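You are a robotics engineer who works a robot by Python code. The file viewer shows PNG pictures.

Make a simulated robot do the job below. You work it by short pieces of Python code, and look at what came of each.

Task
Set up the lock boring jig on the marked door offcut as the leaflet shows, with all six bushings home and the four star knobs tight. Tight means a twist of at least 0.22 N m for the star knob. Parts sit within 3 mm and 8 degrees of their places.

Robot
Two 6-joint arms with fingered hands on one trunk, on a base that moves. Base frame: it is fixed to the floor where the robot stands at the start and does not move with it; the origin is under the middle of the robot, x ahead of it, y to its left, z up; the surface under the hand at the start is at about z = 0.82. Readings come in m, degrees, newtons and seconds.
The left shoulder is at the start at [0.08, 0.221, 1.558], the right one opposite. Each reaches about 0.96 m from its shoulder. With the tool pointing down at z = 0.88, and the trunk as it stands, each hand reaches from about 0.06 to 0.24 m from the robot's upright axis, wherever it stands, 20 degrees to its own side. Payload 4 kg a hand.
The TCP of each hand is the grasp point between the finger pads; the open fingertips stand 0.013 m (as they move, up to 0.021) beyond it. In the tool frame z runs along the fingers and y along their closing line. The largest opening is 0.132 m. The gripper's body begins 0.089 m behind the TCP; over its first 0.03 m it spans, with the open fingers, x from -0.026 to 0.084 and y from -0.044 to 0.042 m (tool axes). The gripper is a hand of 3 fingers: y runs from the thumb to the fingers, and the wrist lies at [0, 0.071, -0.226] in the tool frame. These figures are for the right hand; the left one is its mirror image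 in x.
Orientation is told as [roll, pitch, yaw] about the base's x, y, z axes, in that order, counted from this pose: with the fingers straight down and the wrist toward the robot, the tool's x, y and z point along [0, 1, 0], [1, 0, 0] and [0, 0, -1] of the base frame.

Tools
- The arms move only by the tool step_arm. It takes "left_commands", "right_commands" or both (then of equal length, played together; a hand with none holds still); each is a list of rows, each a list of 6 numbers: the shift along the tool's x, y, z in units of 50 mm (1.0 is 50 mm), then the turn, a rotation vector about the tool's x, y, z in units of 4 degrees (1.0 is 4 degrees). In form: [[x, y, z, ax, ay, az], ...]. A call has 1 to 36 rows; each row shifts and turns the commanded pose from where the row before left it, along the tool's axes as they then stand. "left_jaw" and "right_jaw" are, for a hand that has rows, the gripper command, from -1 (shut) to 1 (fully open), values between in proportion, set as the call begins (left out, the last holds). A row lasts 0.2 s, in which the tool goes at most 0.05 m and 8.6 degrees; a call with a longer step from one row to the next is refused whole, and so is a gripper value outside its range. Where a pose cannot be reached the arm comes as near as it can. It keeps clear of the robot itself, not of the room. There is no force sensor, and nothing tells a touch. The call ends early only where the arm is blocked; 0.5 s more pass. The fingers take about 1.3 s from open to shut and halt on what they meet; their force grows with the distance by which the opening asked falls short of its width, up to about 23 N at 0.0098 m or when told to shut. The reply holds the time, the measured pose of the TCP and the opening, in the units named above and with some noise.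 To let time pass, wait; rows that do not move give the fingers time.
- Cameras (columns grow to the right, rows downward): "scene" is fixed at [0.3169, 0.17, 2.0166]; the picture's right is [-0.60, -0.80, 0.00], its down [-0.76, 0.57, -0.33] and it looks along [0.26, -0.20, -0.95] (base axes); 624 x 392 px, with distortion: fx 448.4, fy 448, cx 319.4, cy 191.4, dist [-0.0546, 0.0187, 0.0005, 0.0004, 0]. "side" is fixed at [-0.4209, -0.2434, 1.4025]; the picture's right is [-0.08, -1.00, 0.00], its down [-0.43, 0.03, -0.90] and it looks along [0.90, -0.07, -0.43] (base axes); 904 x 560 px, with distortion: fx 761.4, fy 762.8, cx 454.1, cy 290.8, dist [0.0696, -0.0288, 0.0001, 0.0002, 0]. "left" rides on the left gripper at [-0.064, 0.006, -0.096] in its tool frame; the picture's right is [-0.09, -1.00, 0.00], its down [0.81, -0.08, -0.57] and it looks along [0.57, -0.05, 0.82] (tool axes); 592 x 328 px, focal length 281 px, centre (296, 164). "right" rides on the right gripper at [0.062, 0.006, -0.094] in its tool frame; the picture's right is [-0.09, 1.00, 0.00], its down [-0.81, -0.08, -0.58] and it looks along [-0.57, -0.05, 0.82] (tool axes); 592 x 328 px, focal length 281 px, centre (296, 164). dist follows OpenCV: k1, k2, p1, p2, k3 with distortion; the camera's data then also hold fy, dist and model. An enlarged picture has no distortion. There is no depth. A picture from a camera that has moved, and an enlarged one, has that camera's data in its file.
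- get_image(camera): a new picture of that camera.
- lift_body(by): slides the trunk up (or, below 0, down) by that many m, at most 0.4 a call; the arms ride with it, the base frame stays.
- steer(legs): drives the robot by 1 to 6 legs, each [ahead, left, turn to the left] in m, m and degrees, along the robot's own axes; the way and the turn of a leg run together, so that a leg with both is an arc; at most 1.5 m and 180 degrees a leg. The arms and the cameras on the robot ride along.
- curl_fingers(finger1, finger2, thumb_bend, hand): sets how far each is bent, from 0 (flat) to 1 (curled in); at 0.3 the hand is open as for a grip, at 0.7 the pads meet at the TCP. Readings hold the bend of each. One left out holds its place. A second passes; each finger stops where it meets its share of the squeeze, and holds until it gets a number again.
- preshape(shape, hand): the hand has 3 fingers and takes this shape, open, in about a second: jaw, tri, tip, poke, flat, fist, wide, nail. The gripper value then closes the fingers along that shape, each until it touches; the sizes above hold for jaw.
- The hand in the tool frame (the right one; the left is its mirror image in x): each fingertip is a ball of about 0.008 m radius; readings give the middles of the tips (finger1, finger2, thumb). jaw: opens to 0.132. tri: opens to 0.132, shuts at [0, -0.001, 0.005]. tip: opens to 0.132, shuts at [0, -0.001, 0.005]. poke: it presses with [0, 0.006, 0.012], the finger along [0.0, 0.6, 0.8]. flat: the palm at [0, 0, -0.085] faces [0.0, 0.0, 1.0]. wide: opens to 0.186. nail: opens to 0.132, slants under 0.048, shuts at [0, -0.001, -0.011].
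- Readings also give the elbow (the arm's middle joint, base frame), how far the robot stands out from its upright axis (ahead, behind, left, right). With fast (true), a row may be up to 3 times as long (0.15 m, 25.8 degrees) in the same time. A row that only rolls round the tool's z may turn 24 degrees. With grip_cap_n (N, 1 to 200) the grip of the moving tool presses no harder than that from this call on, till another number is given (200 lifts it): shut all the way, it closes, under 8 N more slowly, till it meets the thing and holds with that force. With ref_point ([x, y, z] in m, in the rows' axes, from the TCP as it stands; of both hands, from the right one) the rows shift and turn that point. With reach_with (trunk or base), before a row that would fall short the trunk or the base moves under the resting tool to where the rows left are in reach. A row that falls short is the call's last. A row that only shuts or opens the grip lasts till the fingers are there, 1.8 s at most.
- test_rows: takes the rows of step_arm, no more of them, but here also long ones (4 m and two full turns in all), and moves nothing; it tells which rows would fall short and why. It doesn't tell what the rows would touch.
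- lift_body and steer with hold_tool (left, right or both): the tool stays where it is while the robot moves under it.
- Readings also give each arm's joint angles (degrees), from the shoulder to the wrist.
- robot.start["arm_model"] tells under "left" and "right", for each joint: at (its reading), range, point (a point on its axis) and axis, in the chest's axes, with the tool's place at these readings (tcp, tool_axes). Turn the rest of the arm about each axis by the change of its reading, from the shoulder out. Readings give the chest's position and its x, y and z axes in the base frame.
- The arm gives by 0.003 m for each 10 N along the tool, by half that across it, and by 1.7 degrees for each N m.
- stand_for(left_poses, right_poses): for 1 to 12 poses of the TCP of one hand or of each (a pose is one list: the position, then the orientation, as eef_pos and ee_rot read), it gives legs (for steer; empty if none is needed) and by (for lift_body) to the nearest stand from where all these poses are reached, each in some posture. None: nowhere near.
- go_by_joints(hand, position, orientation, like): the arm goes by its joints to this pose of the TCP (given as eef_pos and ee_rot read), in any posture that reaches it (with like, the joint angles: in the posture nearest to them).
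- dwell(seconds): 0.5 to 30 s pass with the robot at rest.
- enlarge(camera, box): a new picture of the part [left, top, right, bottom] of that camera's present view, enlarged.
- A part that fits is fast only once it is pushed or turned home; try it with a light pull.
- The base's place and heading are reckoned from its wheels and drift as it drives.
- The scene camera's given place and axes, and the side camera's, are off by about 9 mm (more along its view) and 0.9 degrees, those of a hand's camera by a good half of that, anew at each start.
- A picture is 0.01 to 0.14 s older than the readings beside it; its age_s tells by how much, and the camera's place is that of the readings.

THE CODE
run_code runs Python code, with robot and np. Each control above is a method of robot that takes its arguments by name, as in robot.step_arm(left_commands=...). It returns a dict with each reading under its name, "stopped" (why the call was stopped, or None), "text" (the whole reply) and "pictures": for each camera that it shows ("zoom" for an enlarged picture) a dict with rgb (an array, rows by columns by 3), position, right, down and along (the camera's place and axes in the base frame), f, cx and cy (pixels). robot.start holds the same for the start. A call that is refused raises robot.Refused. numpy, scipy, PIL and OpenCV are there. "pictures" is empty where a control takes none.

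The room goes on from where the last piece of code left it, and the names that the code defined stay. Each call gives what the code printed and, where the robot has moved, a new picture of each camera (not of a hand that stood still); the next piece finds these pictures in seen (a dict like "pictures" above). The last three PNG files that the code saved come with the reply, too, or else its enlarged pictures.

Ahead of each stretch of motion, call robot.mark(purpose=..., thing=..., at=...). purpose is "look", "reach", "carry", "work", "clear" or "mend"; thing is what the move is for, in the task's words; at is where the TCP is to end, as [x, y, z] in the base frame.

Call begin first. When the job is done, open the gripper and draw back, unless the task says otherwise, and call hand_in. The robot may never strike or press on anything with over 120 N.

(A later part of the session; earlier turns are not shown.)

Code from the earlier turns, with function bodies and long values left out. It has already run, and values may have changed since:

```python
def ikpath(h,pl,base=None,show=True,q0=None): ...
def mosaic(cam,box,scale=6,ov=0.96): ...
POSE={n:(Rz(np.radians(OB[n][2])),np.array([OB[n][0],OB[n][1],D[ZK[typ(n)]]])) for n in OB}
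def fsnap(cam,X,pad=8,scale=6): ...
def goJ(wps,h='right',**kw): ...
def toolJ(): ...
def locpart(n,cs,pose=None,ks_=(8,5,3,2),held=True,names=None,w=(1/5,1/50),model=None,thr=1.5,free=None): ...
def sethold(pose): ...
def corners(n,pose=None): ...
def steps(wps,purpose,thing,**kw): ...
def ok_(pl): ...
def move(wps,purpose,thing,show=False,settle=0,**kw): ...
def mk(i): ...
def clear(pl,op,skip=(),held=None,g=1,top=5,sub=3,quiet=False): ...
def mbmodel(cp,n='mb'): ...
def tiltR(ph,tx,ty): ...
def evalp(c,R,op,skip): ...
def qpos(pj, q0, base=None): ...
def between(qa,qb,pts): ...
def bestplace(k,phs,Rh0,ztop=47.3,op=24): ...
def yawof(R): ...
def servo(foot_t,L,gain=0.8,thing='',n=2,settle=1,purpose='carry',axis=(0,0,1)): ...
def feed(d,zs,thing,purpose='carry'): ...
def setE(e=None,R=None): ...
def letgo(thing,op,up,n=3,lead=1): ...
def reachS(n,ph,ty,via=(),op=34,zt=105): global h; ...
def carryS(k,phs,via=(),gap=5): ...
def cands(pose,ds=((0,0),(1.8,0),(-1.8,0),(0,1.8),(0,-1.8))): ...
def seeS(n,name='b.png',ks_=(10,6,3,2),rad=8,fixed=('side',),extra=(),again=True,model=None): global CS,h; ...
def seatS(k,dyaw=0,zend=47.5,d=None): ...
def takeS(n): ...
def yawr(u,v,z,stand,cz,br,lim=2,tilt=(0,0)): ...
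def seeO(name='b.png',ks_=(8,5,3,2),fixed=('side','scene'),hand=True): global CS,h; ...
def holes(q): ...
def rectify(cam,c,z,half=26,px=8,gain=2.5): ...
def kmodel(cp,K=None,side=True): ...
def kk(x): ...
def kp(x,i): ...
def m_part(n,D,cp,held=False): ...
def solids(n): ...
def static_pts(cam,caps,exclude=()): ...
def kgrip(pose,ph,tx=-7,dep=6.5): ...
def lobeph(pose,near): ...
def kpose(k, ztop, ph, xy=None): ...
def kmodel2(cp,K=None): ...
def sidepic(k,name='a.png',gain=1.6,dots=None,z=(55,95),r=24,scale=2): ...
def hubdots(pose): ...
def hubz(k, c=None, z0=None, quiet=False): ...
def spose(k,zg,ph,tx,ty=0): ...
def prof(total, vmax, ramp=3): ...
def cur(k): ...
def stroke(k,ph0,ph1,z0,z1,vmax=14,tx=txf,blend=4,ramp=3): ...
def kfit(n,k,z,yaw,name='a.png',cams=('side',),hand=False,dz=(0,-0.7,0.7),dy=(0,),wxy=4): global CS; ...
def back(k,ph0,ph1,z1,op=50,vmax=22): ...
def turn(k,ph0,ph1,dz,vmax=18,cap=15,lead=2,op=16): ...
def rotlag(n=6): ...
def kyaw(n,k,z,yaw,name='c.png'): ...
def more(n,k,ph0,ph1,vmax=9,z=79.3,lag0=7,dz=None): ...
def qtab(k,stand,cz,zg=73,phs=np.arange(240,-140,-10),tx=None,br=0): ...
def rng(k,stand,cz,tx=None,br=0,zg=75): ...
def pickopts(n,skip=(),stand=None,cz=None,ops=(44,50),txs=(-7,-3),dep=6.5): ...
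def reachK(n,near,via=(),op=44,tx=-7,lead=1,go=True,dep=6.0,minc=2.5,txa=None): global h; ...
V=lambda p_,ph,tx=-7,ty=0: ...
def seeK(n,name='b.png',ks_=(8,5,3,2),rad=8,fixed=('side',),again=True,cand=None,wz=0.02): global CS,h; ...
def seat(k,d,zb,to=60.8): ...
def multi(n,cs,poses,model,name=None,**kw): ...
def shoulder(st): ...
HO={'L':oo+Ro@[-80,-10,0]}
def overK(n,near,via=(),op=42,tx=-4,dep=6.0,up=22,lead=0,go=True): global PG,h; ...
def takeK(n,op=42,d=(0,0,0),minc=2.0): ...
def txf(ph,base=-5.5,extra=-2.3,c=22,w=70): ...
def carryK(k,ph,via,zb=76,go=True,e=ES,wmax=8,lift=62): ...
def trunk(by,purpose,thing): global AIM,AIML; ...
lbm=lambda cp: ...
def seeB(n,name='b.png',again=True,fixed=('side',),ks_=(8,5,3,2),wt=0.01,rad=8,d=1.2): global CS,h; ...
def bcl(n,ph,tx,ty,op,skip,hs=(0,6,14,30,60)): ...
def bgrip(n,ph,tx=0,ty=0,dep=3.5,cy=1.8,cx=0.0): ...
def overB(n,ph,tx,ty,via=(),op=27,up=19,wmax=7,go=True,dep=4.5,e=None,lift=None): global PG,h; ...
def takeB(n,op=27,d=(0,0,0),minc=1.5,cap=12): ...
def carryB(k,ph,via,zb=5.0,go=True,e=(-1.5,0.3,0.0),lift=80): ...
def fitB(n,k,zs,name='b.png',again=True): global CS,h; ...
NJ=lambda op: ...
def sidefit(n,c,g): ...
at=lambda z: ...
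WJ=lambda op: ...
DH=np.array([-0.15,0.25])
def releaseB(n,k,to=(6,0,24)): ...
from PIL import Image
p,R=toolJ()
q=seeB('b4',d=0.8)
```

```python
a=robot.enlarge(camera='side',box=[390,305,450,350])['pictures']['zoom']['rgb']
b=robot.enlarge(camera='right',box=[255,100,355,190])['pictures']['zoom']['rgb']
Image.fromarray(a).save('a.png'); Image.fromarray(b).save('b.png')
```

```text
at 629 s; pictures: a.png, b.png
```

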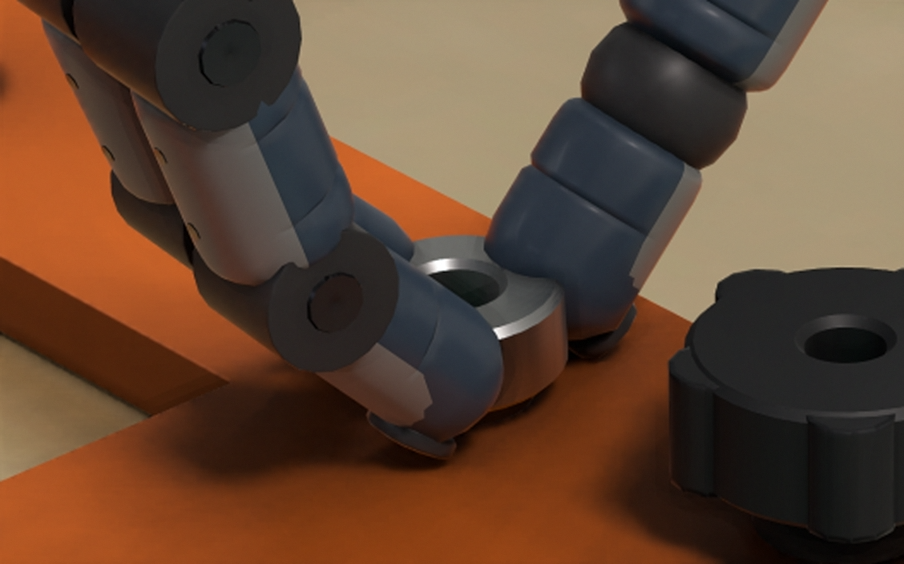

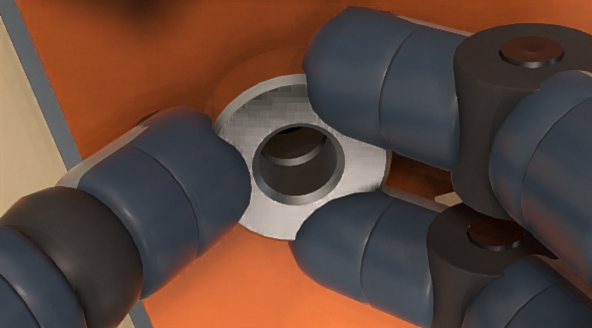

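```python
q=releaseB('b4','s4',(2,-3,28))
```

```text
t=631.2 right jig [102.7  48.3 100.7] err(jig mm) [ 2.  -1.   1.3] rot err [ 0.07  0.06 -0.28] w 0.027 tips [[12.2, 21.2, 5.6], [-12.6, 21.7, 5.1], [0.4, -21.3, 4.0]] q [ -10.3   10.3   78.   -27.5  -61.8 -134.3] chest 1.5847 stopped None
loccam n 372 inl 246 med 0.53 sd [0.07 0.1  0.07 0.58 0.52 0.2 ]
tool (vision) [100.26  48.13  99.77] y-heading 170.14 z [ 0.0319 -0.0566 -0.9979] E [-3.25 -0.95 -1.34] [-0.17  0.28  0.43]
[0.74, 0.66, 0.52, 0.21, 0.19, 0.14]
b4 at [100.09  49.16  67.37] tilt/yaw(deg about u,v,z) [ 0.43 -0.77 -0.  ] ['53/80 med 0.66', '69/86 med 0.49'] sd [0.03 0.02 0.04 3.85 2.73 0.2 ]
top over plate 10.06 off [0.58 0.11]
at 631 s; pictures: scene, right, side, b.png
```

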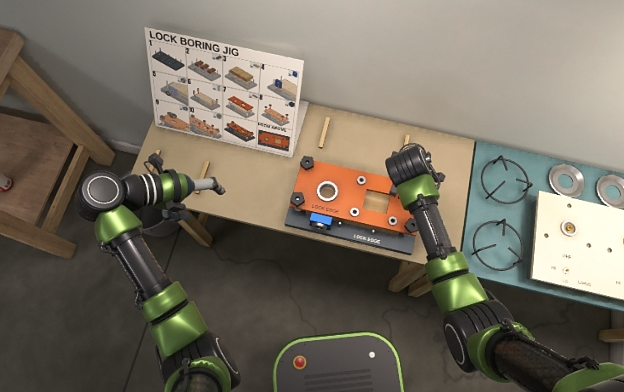

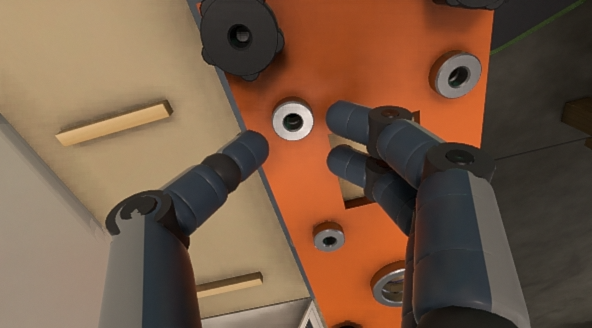

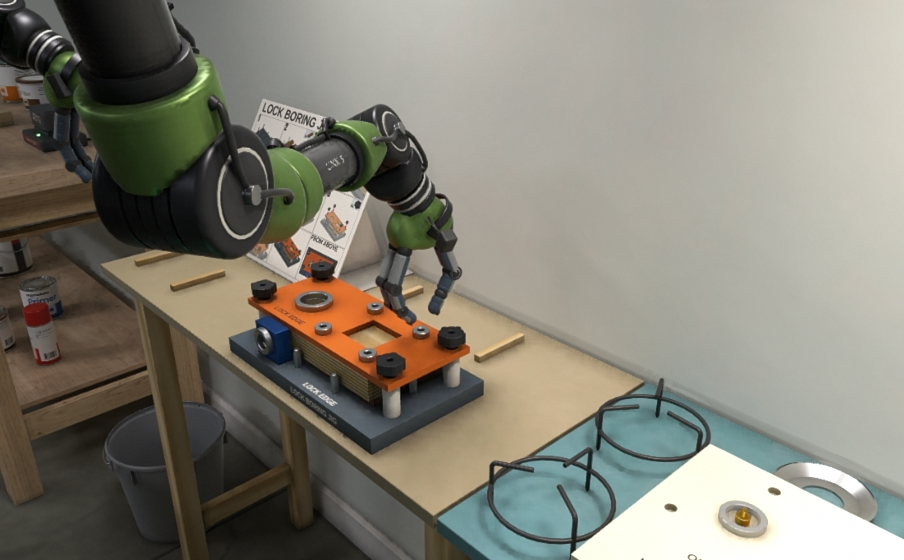

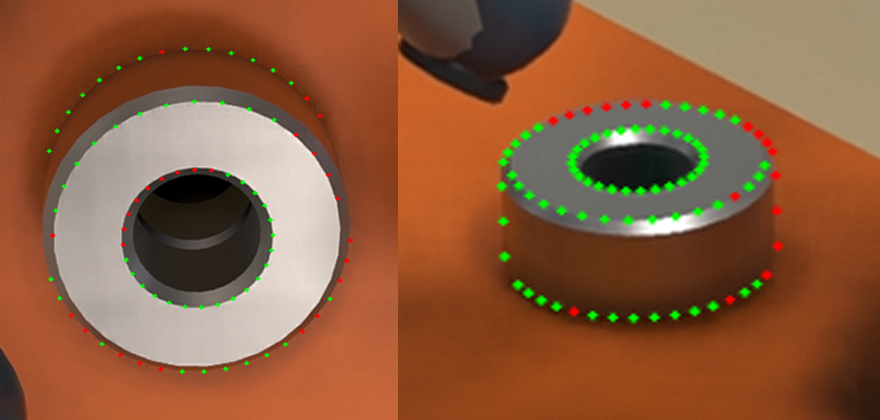

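```python
for k,v in POSE.items():
    try: print(k,np.round(v[1],1))
    except Exception as e: print(k,e)
a=robot.enlarge(camera='side',box=[220,250,500,455])['pictures']['zoom']['rgb']; Image.fromarray(a).save('a.png')
b=robot.enlarge(camera='side',box=[235,305,315,375])['pictures']['zoom']['rgb']; Image.fromarray(b).save('b.png')
c=robot.enlarge(camera='scene',box=[280,150,435,260])['pictures']['zoom']['rgb']; Image.fromarray(c).save('c.png')
```

```text
c1 [100.3   8.1  11.3]
c2 [-79.4   7.5  11.3]
c3 [ 0.1  8.1 11.4]
w [ 0.3  8.4 47.2]
o [-0.4  7.7 57.3]
bl [-80.  -75.2  50.5]
S1 [150.3 -45.   47.5]
S2 [149.9  59.2  47.5]
S3 [-149.5  -44.8   47.5]
S4 [-149.5   59.3   47.5]
b1 [ -0.1 -40.8  67.2]
b2 [-0.9 49.3 66.9]
b3 [100.1 -41.1  67.4]
b4 [100.1  49.2  67.4]
k1 [-150.    59.4   79.2]
k2 [150.  -44.6  79.2]
k3 [150.   59.4  79.2]
k4 [-150.   -44.6   79.2]
mb [-80.5 -94.3  29.3]
lb [-80.5  -2.2  67.4]
at 631 s; pictures: a.png, b.png, c.png
```

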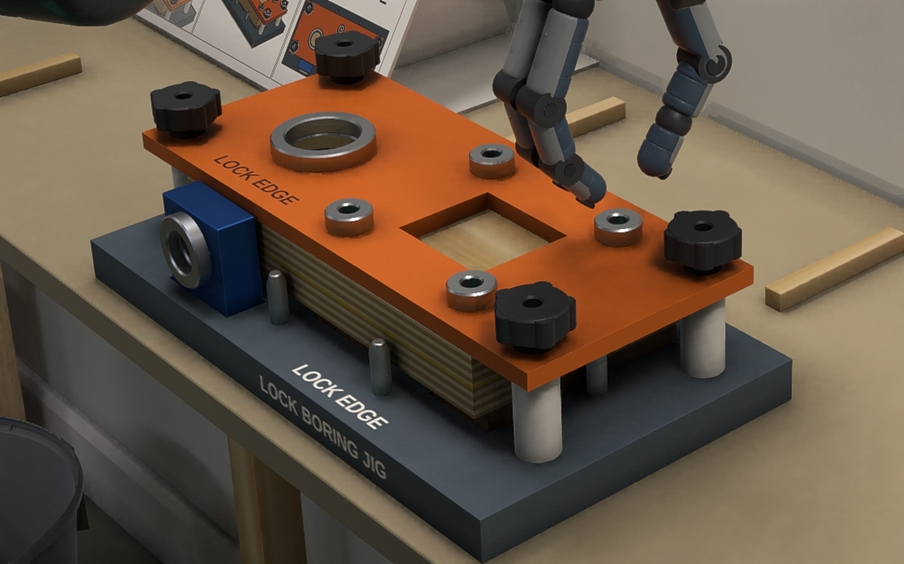

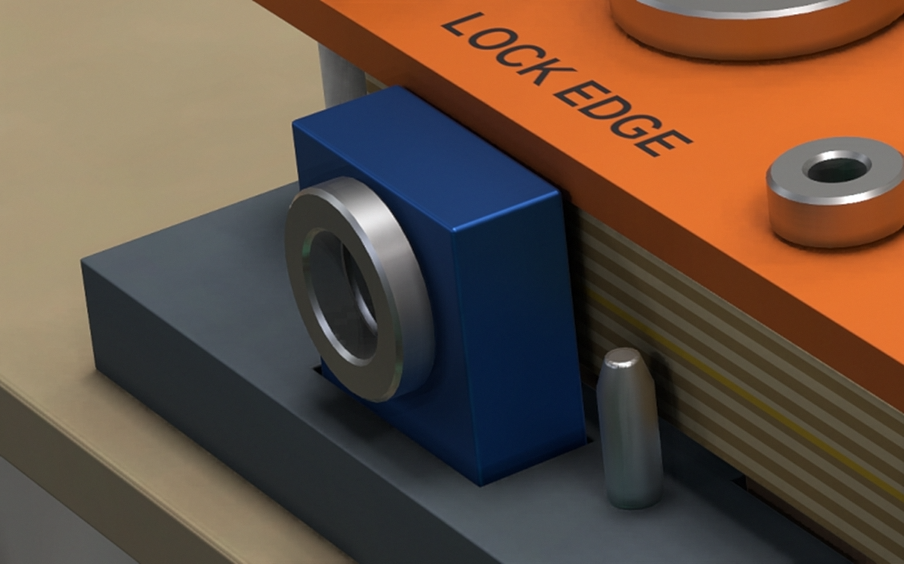

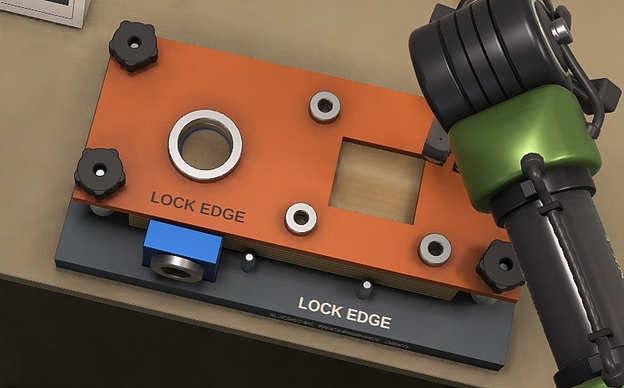

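```python
old=POSE['mb']
t=fsnap('scene',corners('mb'),pad=20,scale=6); s=fsnap('side',corners('mb'),pad=20,scale=6)
pm=locpart('mb',[t,s],ks_=(8,5,3,2),w=(0.2,0.2,0.2,0.02,5,0.02),names='b.png',model=mbmodel)
print(old[1],pm[1],pm[0][:,2])
m=mosaic('scene',[140,22,312,162],6); Image.fromarray(m['rgb']).save('a.png'); print(m['rgb'].shape)
```

```text
mb at [-80.72 -94.12  29.11] tilt/yaw(deg about u,v,z) [89.68 -0.7  -0.7 ] ['69/86 med 0.19', '79/86 med 0.31'] sd [0.07 0.04 0.07 2.16 0.2  2.05]
[-80.5 -94.3  29.3] [-80.7226 -94.1177  29.1126] [-0.0155 -0.9999  0.0056]
(824, 1023, 3)
at 631 s; pictures: b.png, a.png
```

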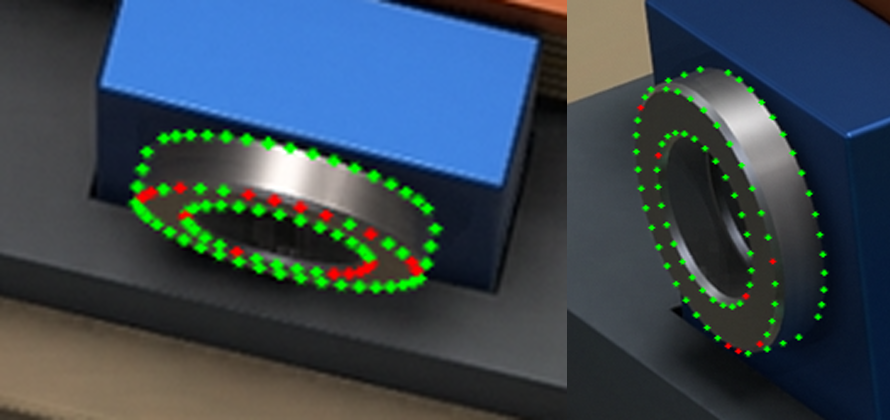

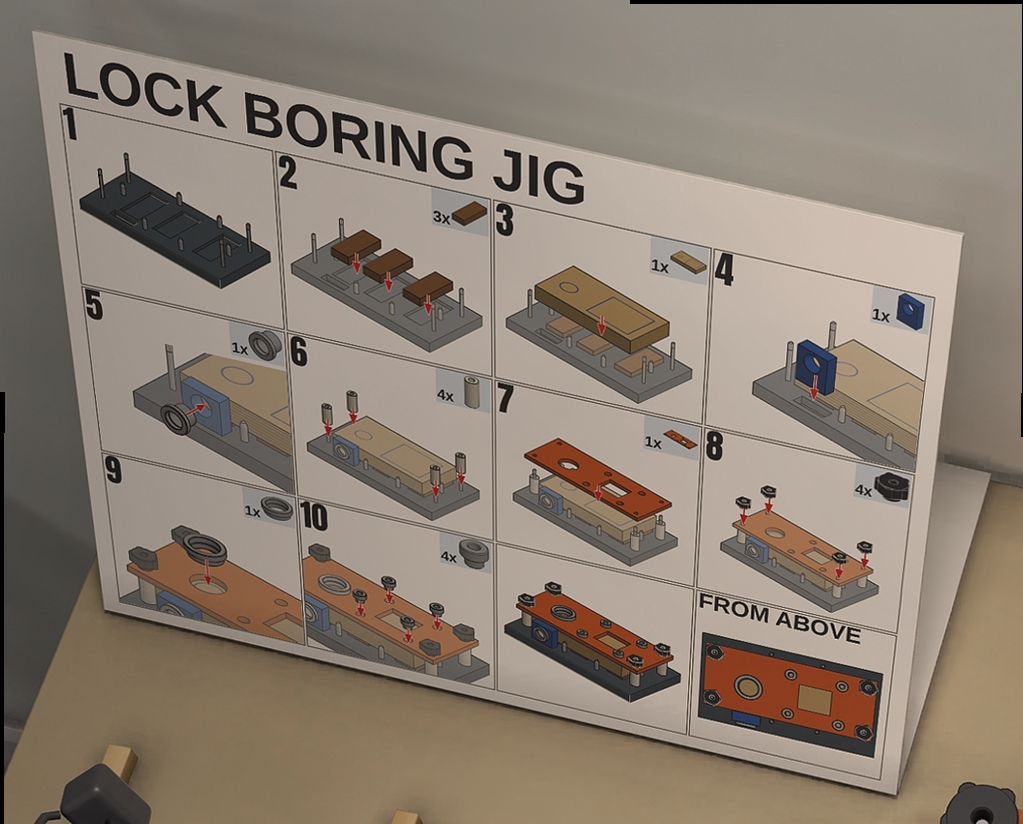

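```python
W=[V((112,38,150),171,0,0),V((170,-20,205),174,0,0),V((230,-60,225),176,0,0)]
pl=goJ(W,ease=1.5)
ikpath('right',pl); print(len(pl)); a=clear(pl,90); ok_(pl)
Image.fromarray(seen['right']['rgb'][::4,::4]).save('a.png')
```

```text
right 8 rows; q min [ -10.  -14.   80.  -27.  -72. -161.] max [   3.   10.  124.  -13.  -62. -135.] step 9.0 unreach 0
8
clear [('k3', (35.3, 0.0, [0, -54, 4])), ('b3', (37.7, 0.0, [12, 53, 5])), ('k2', (39.4, 0.0, [12, 53, 5])), ('o', (41.9, 0.0, [-12, 53, 5])), ('b4', (45.4, 0.0, [0, -54, 4]))]
at 631 s; pictures: scene, side, a.png
```

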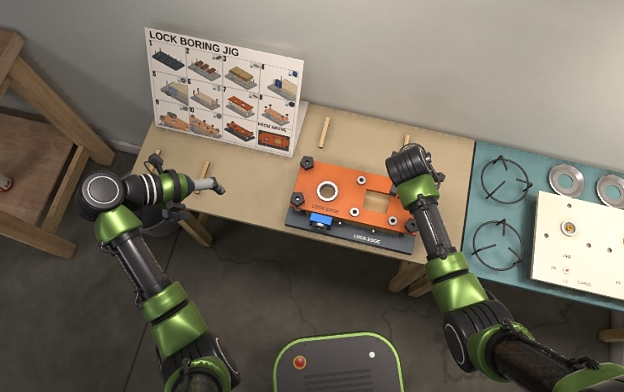

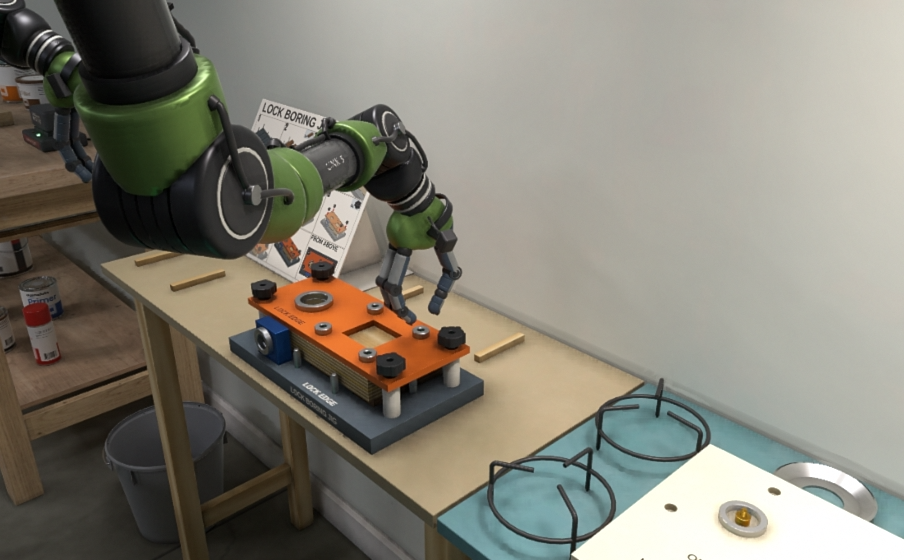

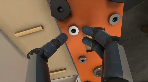

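```python
r=move(W,'clear','lock boring jig',ease=1.5,right_jaw=WJ(100))
a=robot.enlarge(camera='side',box=[220,250,500,455])['pictures']['zoom']['rgb']; Image.fromarray(a).save('a.png')
c=robot.enlarge(camera='scene',box=[280,150,435,260])['pictures']['zoom']['rgb']; Image.fromarray(c).save('c.png')
```

```text
t=633.4 right jig [232.2 -59.3 225.7] err(jig mm) [2.2 0.7 0.7] rot err [ 0.17 -0.41 -0.37] w 0.0996 tips [[11.8, 59.1, 5.0], [-11.6, 58.3, 5.1], [0.2, -58.9, 3.5]] q [   3.3  -14.6  124.9  -13.7  -72.4 -160.5] chest 1.5847 stopped None
at 633 s; pictures: scene, right, side, a.png, c.png
```

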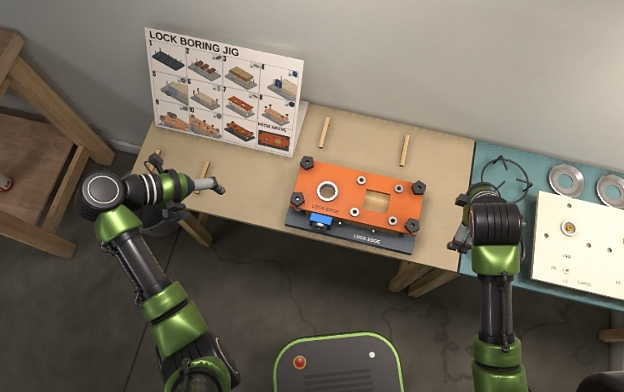

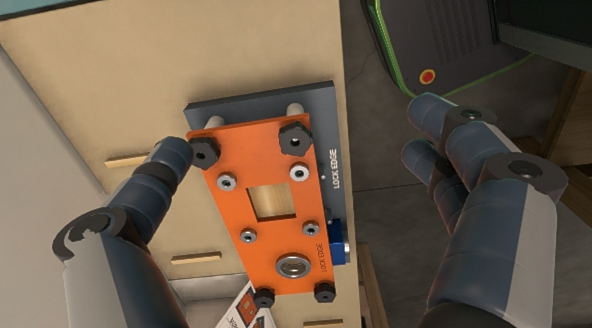

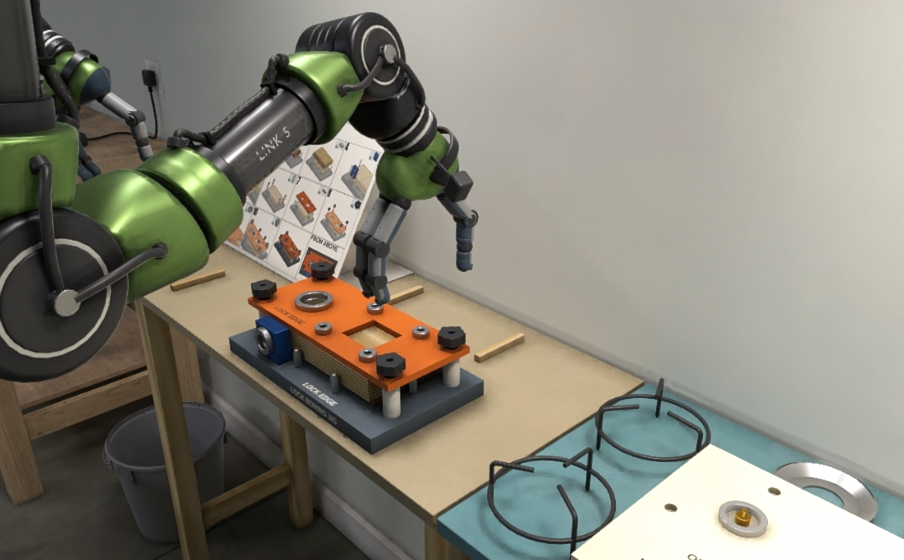

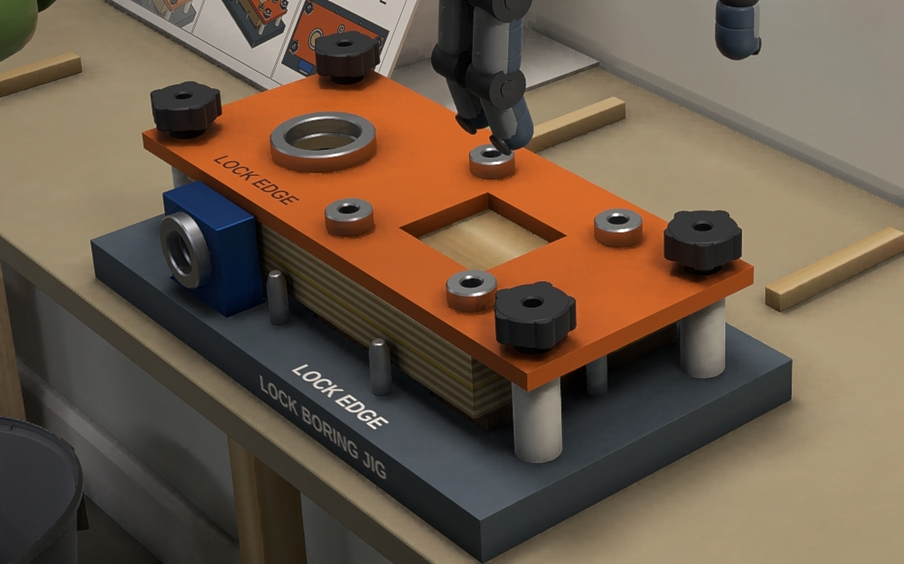

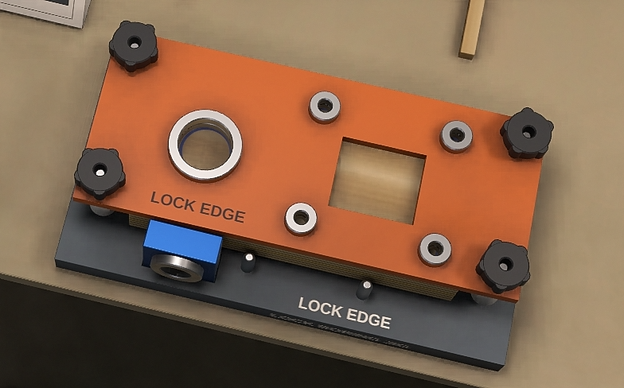

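Request:
hand_in()

```text
Handed in.
```

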